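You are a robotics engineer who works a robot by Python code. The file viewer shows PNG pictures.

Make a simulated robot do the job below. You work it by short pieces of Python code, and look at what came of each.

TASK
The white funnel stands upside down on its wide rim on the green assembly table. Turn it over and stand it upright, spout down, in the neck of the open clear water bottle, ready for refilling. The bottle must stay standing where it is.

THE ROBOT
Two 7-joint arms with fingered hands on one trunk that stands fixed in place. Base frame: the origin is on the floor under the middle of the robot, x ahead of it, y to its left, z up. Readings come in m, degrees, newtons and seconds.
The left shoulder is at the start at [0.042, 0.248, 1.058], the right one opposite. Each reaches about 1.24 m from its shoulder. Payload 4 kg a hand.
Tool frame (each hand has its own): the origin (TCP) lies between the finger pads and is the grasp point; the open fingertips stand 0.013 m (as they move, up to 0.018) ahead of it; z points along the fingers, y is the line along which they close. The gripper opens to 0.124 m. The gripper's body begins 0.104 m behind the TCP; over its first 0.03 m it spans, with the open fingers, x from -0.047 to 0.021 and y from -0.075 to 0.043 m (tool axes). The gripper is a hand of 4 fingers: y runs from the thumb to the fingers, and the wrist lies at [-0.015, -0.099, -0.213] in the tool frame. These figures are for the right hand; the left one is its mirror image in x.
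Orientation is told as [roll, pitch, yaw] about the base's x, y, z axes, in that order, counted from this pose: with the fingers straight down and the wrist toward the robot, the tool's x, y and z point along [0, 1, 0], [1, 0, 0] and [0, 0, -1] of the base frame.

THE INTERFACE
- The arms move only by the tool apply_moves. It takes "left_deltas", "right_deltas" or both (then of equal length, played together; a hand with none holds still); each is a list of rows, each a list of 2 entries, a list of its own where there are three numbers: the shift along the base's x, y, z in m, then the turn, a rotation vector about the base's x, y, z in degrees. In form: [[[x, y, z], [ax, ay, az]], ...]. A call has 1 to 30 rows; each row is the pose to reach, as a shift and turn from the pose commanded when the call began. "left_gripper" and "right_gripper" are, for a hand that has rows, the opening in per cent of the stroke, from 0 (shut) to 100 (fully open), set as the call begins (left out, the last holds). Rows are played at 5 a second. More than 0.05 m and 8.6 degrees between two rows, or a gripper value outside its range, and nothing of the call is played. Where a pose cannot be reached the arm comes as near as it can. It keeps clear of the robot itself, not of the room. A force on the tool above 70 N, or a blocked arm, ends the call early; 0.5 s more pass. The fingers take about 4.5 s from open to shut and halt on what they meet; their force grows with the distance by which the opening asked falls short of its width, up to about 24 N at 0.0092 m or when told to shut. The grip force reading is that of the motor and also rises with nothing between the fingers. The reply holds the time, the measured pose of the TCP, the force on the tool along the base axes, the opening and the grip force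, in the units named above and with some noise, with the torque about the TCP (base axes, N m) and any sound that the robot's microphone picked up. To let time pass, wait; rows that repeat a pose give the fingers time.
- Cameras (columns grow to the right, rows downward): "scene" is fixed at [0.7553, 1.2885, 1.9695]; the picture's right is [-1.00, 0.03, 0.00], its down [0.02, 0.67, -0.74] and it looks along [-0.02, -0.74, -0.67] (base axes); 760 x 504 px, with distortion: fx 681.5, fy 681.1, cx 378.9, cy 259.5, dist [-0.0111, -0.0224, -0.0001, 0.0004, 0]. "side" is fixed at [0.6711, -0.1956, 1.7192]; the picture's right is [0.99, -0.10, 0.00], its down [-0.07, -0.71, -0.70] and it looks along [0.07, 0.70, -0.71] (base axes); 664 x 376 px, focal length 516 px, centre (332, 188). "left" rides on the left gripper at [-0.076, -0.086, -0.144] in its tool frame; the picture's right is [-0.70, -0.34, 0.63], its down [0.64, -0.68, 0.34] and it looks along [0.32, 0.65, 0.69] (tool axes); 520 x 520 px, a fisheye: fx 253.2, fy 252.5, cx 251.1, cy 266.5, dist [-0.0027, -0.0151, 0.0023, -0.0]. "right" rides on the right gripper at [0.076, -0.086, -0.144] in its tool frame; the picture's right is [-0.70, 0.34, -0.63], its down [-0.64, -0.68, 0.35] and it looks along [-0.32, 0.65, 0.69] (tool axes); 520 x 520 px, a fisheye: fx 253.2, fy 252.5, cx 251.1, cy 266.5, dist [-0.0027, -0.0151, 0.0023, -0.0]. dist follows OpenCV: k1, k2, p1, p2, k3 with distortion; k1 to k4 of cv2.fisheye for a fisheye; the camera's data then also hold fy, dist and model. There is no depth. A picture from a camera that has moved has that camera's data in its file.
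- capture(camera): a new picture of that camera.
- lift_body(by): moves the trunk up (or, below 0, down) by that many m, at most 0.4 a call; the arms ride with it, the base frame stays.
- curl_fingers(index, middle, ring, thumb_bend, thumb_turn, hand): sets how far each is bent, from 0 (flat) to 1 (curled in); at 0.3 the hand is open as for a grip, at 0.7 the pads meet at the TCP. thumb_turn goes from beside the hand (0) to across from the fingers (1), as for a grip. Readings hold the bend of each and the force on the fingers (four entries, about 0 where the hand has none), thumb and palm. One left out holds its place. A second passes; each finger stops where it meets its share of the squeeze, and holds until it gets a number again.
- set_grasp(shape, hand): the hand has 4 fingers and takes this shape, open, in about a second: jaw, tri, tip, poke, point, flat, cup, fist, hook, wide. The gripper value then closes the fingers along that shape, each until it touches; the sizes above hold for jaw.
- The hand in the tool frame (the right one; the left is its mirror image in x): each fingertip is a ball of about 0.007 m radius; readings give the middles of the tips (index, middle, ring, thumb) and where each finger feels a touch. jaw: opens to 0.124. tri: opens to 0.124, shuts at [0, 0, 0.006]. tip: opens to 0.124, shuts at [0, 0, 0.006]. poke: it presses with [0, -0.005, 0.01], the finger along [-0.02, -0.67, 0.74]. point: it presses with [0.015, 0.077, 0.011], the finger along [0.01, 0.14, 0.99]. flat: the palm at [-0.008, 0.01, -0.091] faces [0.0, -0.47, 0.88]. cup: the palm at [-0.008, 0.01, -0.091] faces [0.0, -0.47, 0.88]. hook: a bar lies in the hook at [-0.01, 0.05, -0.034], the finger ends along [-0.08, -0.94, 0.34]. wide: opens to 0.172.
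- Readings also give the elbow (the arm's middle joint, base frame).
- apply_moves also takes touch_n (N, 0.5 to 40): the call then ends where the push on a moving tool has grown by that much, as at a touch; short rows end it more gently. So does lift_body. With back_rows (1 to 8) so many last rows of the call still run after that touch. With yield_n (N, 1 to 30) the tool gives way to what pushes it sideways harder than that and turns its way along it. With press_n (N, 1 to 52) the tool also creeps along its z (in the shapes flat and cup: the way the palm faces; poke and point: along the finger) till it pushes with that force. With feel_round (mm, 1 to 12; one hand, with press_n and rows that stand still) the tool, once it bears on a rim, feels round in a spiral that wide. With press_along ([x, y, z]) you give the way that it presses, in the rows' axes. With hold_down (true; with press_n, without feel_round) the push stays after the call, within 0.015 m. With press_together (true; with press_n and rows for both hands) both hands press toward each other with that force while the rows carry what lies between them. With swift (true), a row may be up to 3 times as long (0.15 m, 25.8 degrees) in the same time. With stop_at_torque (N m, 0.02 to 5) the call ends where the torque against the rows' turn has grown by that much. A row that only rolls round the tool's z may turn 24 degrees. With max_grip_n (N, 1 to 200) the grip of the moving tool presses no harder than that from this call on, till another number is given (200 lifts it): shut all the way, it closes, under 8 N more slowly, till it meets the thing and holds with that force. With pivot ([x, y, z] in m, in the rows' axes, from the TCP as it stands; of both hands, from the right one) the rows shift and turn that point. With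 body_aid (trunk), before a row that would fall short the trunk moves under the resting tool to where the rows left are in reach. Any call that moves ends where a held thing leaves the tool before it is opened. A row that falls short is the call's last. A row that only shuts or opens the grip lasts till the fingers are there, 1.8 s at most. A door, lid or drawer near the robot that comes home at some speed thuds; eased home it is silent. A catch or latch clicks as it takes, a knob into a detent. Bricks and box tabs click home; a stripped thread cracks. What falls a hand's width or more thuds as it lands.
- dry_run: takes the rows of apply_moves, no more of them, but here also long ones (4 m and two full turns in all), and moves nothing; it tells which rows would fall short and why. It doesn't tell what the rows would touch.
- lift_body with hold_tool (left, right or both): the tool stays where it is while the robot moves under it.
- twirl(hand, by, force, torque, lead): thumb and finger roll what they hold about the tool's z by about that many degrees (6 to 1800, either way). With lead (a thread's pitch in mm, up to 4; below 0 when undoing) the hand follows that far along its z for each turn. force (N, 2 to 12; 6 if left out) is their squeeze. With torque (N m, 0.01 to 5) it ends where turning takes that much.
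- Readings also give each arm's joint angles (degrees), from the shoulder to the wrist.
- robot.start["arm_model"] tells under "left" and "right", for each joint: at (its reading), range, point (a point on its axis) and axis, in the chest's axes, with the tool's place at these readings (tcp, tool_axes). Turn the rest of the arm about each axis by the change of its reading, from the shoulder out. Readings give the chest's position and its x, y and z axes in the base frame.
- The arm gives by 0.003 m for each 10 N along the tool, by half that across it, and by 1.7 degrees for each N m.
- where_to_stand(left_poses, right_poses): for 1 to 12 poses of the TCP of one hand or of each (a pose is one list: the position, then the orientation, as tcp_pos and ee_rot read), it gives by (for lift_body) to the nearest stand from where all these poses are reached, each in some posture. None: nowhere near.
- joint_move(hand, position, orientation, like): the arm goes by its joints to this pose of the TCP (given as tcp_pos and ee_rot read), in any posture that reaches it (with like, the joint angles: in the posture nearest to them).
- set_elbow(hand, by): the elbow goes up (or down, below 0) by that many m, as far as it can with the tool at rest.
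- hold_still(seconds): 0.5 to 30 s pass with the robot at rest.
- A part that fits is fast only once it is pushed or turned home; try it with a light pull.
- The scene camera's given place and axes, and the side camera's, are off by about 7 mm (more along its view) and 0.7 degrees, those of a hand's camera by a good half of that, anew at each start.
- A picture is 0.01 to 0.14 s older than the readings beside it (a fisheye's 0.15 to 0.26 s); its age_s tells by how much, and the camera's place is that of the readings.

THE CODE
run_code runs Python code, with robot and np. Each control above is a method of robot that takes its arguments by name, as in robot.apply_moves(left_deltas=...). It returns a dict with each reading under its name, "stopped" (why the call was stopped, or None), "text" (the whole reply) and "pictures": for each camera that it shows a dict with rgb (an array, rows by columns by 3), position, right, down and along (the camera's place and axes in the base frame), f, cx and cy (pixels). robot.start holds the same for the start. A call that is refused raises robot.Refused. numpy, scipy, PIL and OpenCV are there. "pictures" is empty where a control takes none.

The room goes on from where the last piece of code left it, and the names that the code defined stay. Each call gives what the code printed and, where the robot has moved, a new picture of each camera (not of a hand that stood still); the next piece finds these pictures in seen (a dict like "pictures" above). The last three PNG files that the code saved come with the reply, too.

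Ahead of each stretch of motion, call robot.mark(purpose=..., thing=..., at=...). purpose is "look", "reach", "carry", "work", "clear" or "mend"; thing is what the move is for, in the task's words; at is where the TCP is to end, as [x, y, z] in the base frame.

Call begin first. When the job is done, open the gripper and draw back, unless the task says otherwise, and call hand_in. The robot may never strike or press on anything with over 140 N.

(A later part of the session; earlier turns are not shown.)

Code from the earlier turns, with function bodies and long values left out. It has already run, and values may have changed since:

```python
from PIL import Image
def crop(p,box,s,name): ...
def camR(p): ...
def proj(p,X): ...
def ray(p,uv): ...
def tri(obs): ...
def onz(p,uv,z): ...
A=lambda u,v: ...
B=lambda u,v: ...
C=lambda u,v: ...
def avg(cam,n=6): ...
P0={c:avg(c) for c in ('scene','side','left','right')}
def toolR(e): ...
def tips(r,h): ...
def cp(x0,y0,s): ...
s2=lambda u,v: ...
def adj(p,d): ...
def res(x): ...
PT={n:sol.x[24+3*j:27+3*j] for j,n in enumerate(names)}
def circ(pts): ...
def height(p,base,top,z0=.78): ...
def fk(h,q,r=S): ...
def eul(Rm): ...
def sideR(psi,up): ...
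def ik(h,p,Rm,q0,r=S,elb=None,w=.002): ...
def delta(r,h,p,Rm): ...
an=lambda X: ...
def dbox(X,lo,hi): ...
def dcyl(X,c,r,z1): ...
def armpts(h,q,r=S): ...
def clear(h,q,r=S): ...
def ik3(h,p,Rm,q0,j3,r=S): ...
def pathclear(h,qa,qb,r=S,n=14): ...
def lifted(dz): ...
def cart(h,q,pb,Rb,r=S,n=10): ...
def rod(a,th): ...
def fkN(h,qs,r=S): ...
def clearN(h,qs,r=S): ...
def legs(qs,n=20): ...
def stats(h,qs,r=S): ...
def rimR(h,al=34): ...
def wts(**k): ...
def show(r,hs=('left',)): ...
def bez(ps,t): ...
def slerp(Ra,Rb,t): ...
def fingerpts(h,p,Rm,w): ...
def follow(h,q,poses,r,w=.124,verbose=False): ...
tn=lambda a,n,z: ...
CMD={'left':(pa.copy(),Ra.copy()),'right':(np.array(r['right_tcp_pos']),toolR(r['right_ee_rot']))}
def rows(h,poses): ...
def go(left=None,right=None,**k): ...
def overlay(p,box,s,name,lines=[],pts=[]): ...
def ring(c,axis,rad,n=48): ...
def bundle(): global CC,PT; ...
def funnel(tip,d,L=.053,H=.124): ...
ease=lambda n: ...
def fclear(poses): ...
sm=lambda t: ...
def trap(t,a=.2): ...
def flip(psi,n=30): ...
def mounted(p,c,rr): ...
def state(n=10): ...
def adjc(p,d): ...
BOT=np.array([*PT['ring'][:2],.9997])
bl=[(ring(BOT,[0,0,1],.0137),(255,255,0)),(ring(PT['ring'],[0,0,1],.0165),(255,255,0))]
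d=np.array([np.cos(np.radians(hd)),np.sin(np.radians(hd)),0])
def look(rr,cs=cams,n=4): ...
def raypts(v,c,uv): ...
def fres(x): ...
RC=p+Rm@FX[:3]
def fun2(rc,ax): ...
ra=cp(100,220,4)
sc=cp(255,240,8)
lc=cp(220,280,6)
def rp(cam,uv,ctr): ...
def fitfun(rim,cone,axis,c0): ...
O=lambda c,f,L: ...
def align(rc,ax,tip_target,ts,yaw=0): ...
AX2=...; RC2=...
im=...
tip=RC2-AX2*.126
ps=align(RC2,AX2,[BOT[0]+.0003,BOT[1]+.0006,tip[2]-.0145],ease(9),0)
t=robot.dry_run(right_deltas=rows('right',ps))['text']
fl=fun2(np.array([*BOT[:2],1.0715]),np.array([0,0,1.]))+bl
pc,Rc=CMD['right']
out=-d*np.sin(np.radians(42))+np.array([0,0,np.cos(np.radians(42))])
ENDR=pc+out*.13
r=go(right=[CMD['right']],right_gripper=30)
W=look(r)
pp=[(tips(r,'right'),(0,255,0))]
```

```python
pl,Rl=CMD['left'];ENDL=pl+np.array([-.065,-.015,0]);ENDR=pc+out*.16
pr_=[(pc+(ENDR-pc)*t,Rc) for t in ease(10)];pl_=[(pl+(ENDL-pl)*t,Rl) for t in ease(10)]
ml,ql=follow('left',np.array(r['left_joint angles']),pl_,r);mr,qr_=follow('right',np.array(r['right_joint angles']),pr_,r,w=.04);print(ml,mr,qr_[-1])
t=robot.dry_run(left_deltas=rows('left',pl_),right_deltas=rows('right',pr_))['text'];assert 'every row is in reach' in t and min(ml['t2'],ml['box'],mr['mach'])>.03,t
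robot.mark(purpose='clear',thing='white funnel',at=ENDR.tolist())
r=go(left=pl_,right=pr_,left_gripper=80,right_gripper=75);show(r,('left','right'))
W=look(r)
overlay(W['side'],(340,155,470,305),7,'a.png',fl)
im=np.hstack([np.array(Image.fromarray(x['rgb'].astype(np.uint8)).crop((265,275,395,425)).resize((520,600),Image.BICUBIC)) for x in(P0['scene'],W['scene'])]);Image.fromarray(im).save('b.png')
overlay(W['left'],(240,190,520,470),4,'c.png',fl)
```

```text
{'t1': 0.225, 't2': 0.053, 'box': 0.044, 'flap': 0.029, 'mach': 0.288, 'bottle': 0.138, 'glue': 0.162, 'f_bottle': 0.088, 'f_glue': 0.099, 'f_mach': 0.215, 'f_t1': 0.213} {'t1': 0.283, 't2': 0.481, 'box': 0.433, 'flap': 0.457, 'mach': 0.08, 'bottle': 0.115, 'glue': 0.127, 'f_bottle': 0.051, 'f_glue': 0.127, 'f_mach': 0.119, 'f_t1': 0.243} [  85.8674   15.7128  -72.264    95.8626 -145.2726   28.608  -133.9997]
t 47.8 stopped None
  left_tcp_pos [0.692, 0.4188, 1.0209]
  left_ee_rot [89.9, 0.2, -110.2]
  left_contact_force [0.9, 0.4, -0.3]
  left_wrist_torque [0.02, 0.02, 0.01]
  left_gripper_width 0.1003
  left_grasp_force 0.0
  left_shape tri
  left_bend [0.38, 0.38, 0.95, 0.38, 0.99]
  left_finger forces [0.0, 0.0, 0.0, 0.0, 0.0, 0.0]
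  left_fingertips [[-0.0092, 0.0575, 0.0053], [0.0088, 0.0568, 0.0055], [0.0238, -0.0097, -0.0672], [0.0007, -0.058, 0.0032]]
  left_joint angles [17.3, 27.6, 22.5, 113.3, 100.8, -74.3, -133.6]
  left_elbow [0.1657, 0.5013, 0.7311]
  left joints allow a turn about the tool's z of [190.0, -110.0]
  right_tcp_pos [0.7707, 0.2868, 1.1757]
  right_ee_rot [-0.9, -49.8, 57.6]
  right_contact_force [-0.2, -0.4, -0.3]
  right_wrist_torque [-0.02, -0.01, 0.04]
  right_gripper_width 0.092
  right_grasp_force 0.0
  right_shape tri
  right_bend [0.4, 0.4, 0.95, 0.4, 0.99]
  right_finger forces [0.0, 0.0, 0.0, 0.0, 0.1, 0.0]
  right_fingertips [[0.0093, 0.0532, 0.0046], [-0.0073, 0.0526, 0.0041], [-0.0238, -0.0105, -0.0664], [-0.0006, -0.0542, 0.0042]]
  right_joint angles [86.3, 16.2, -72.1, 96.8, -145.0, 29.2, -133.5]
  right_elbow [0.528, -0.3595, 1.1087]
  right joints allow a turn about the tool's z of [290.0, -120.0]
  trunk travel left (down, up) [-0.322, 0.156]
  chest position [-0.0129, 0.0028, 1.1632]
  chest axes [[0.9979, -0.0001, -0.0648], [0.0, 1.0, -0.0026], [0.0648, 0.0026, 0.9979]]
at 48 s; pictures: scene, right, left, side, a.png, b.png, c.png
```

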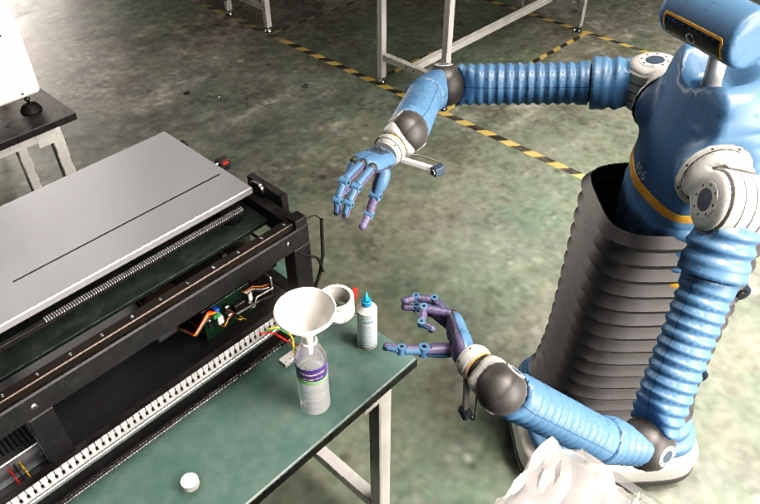

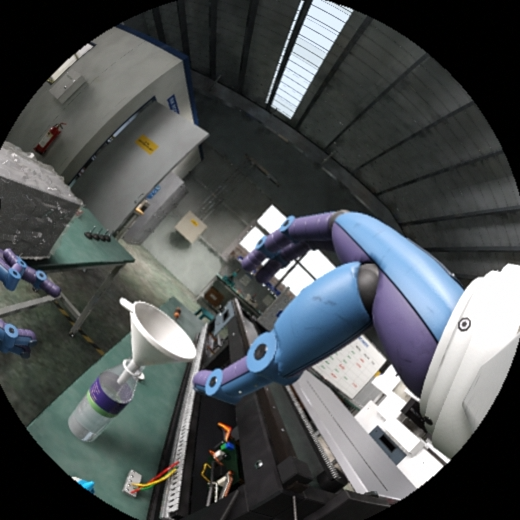

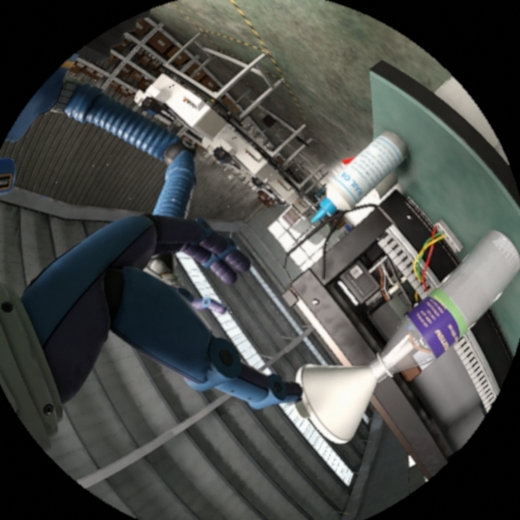

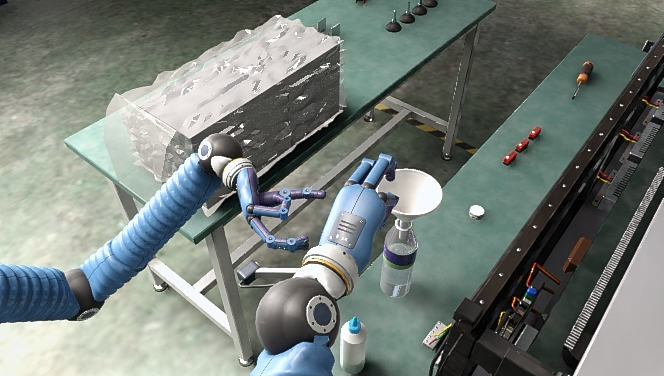

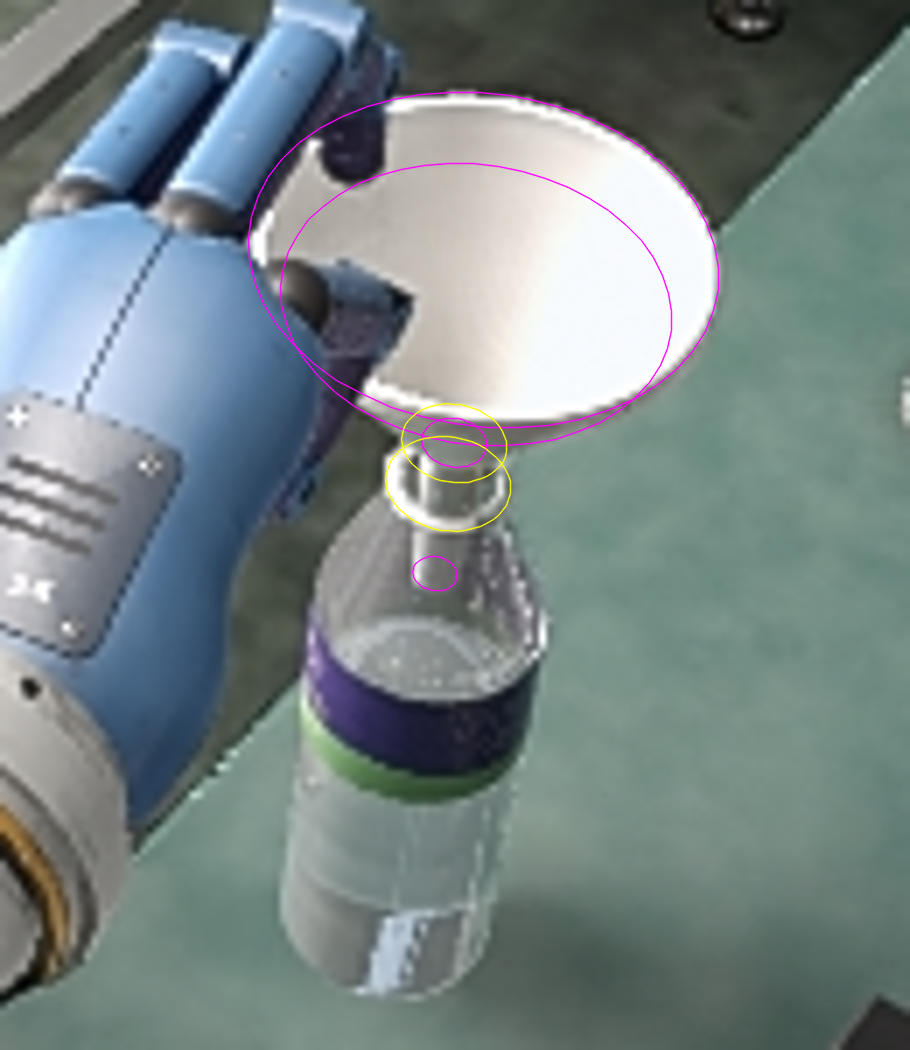

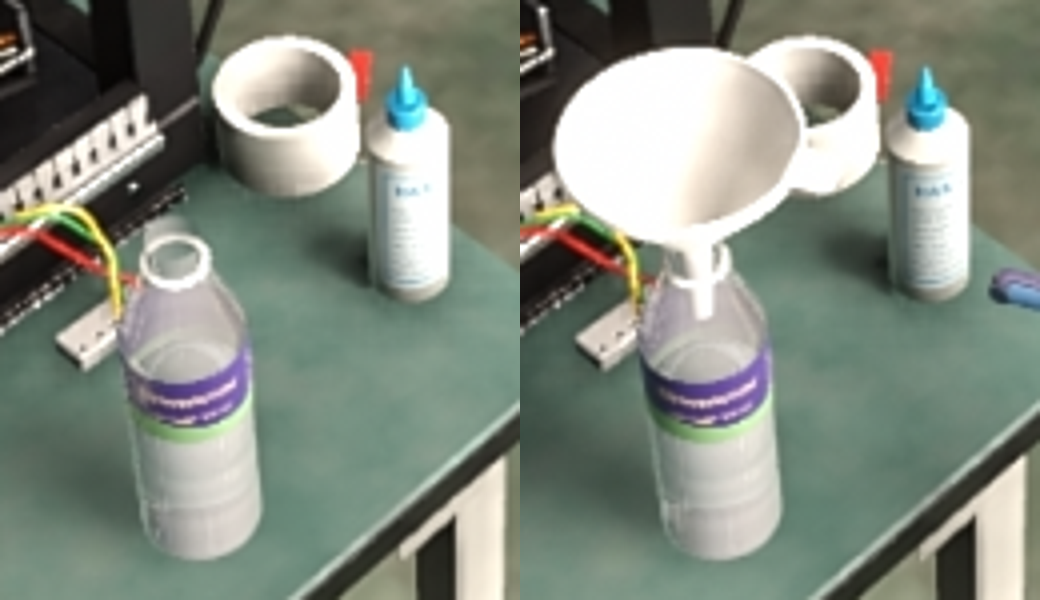

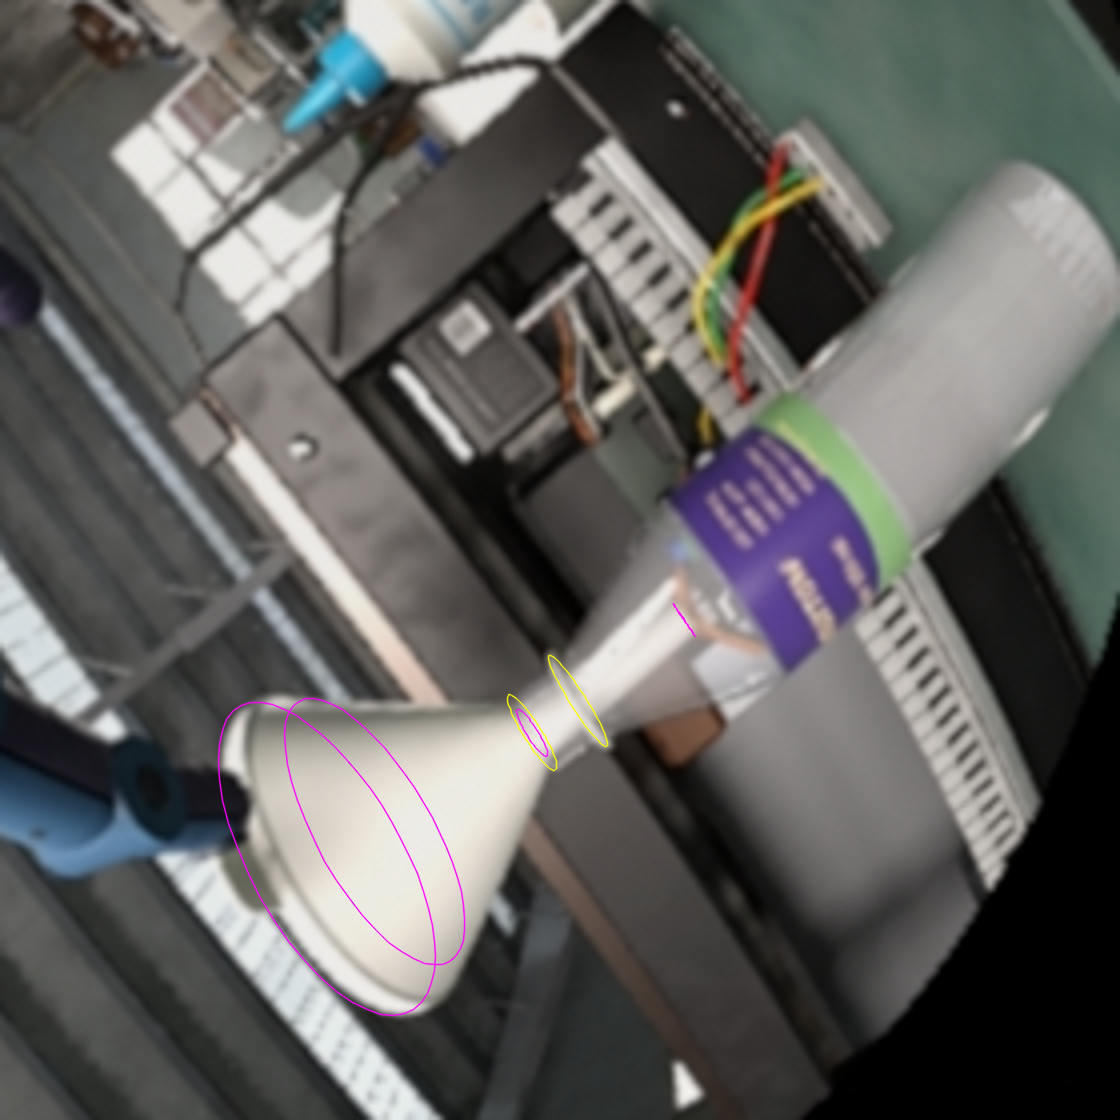

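Request:
hand_in()

```text
Handed in.
```

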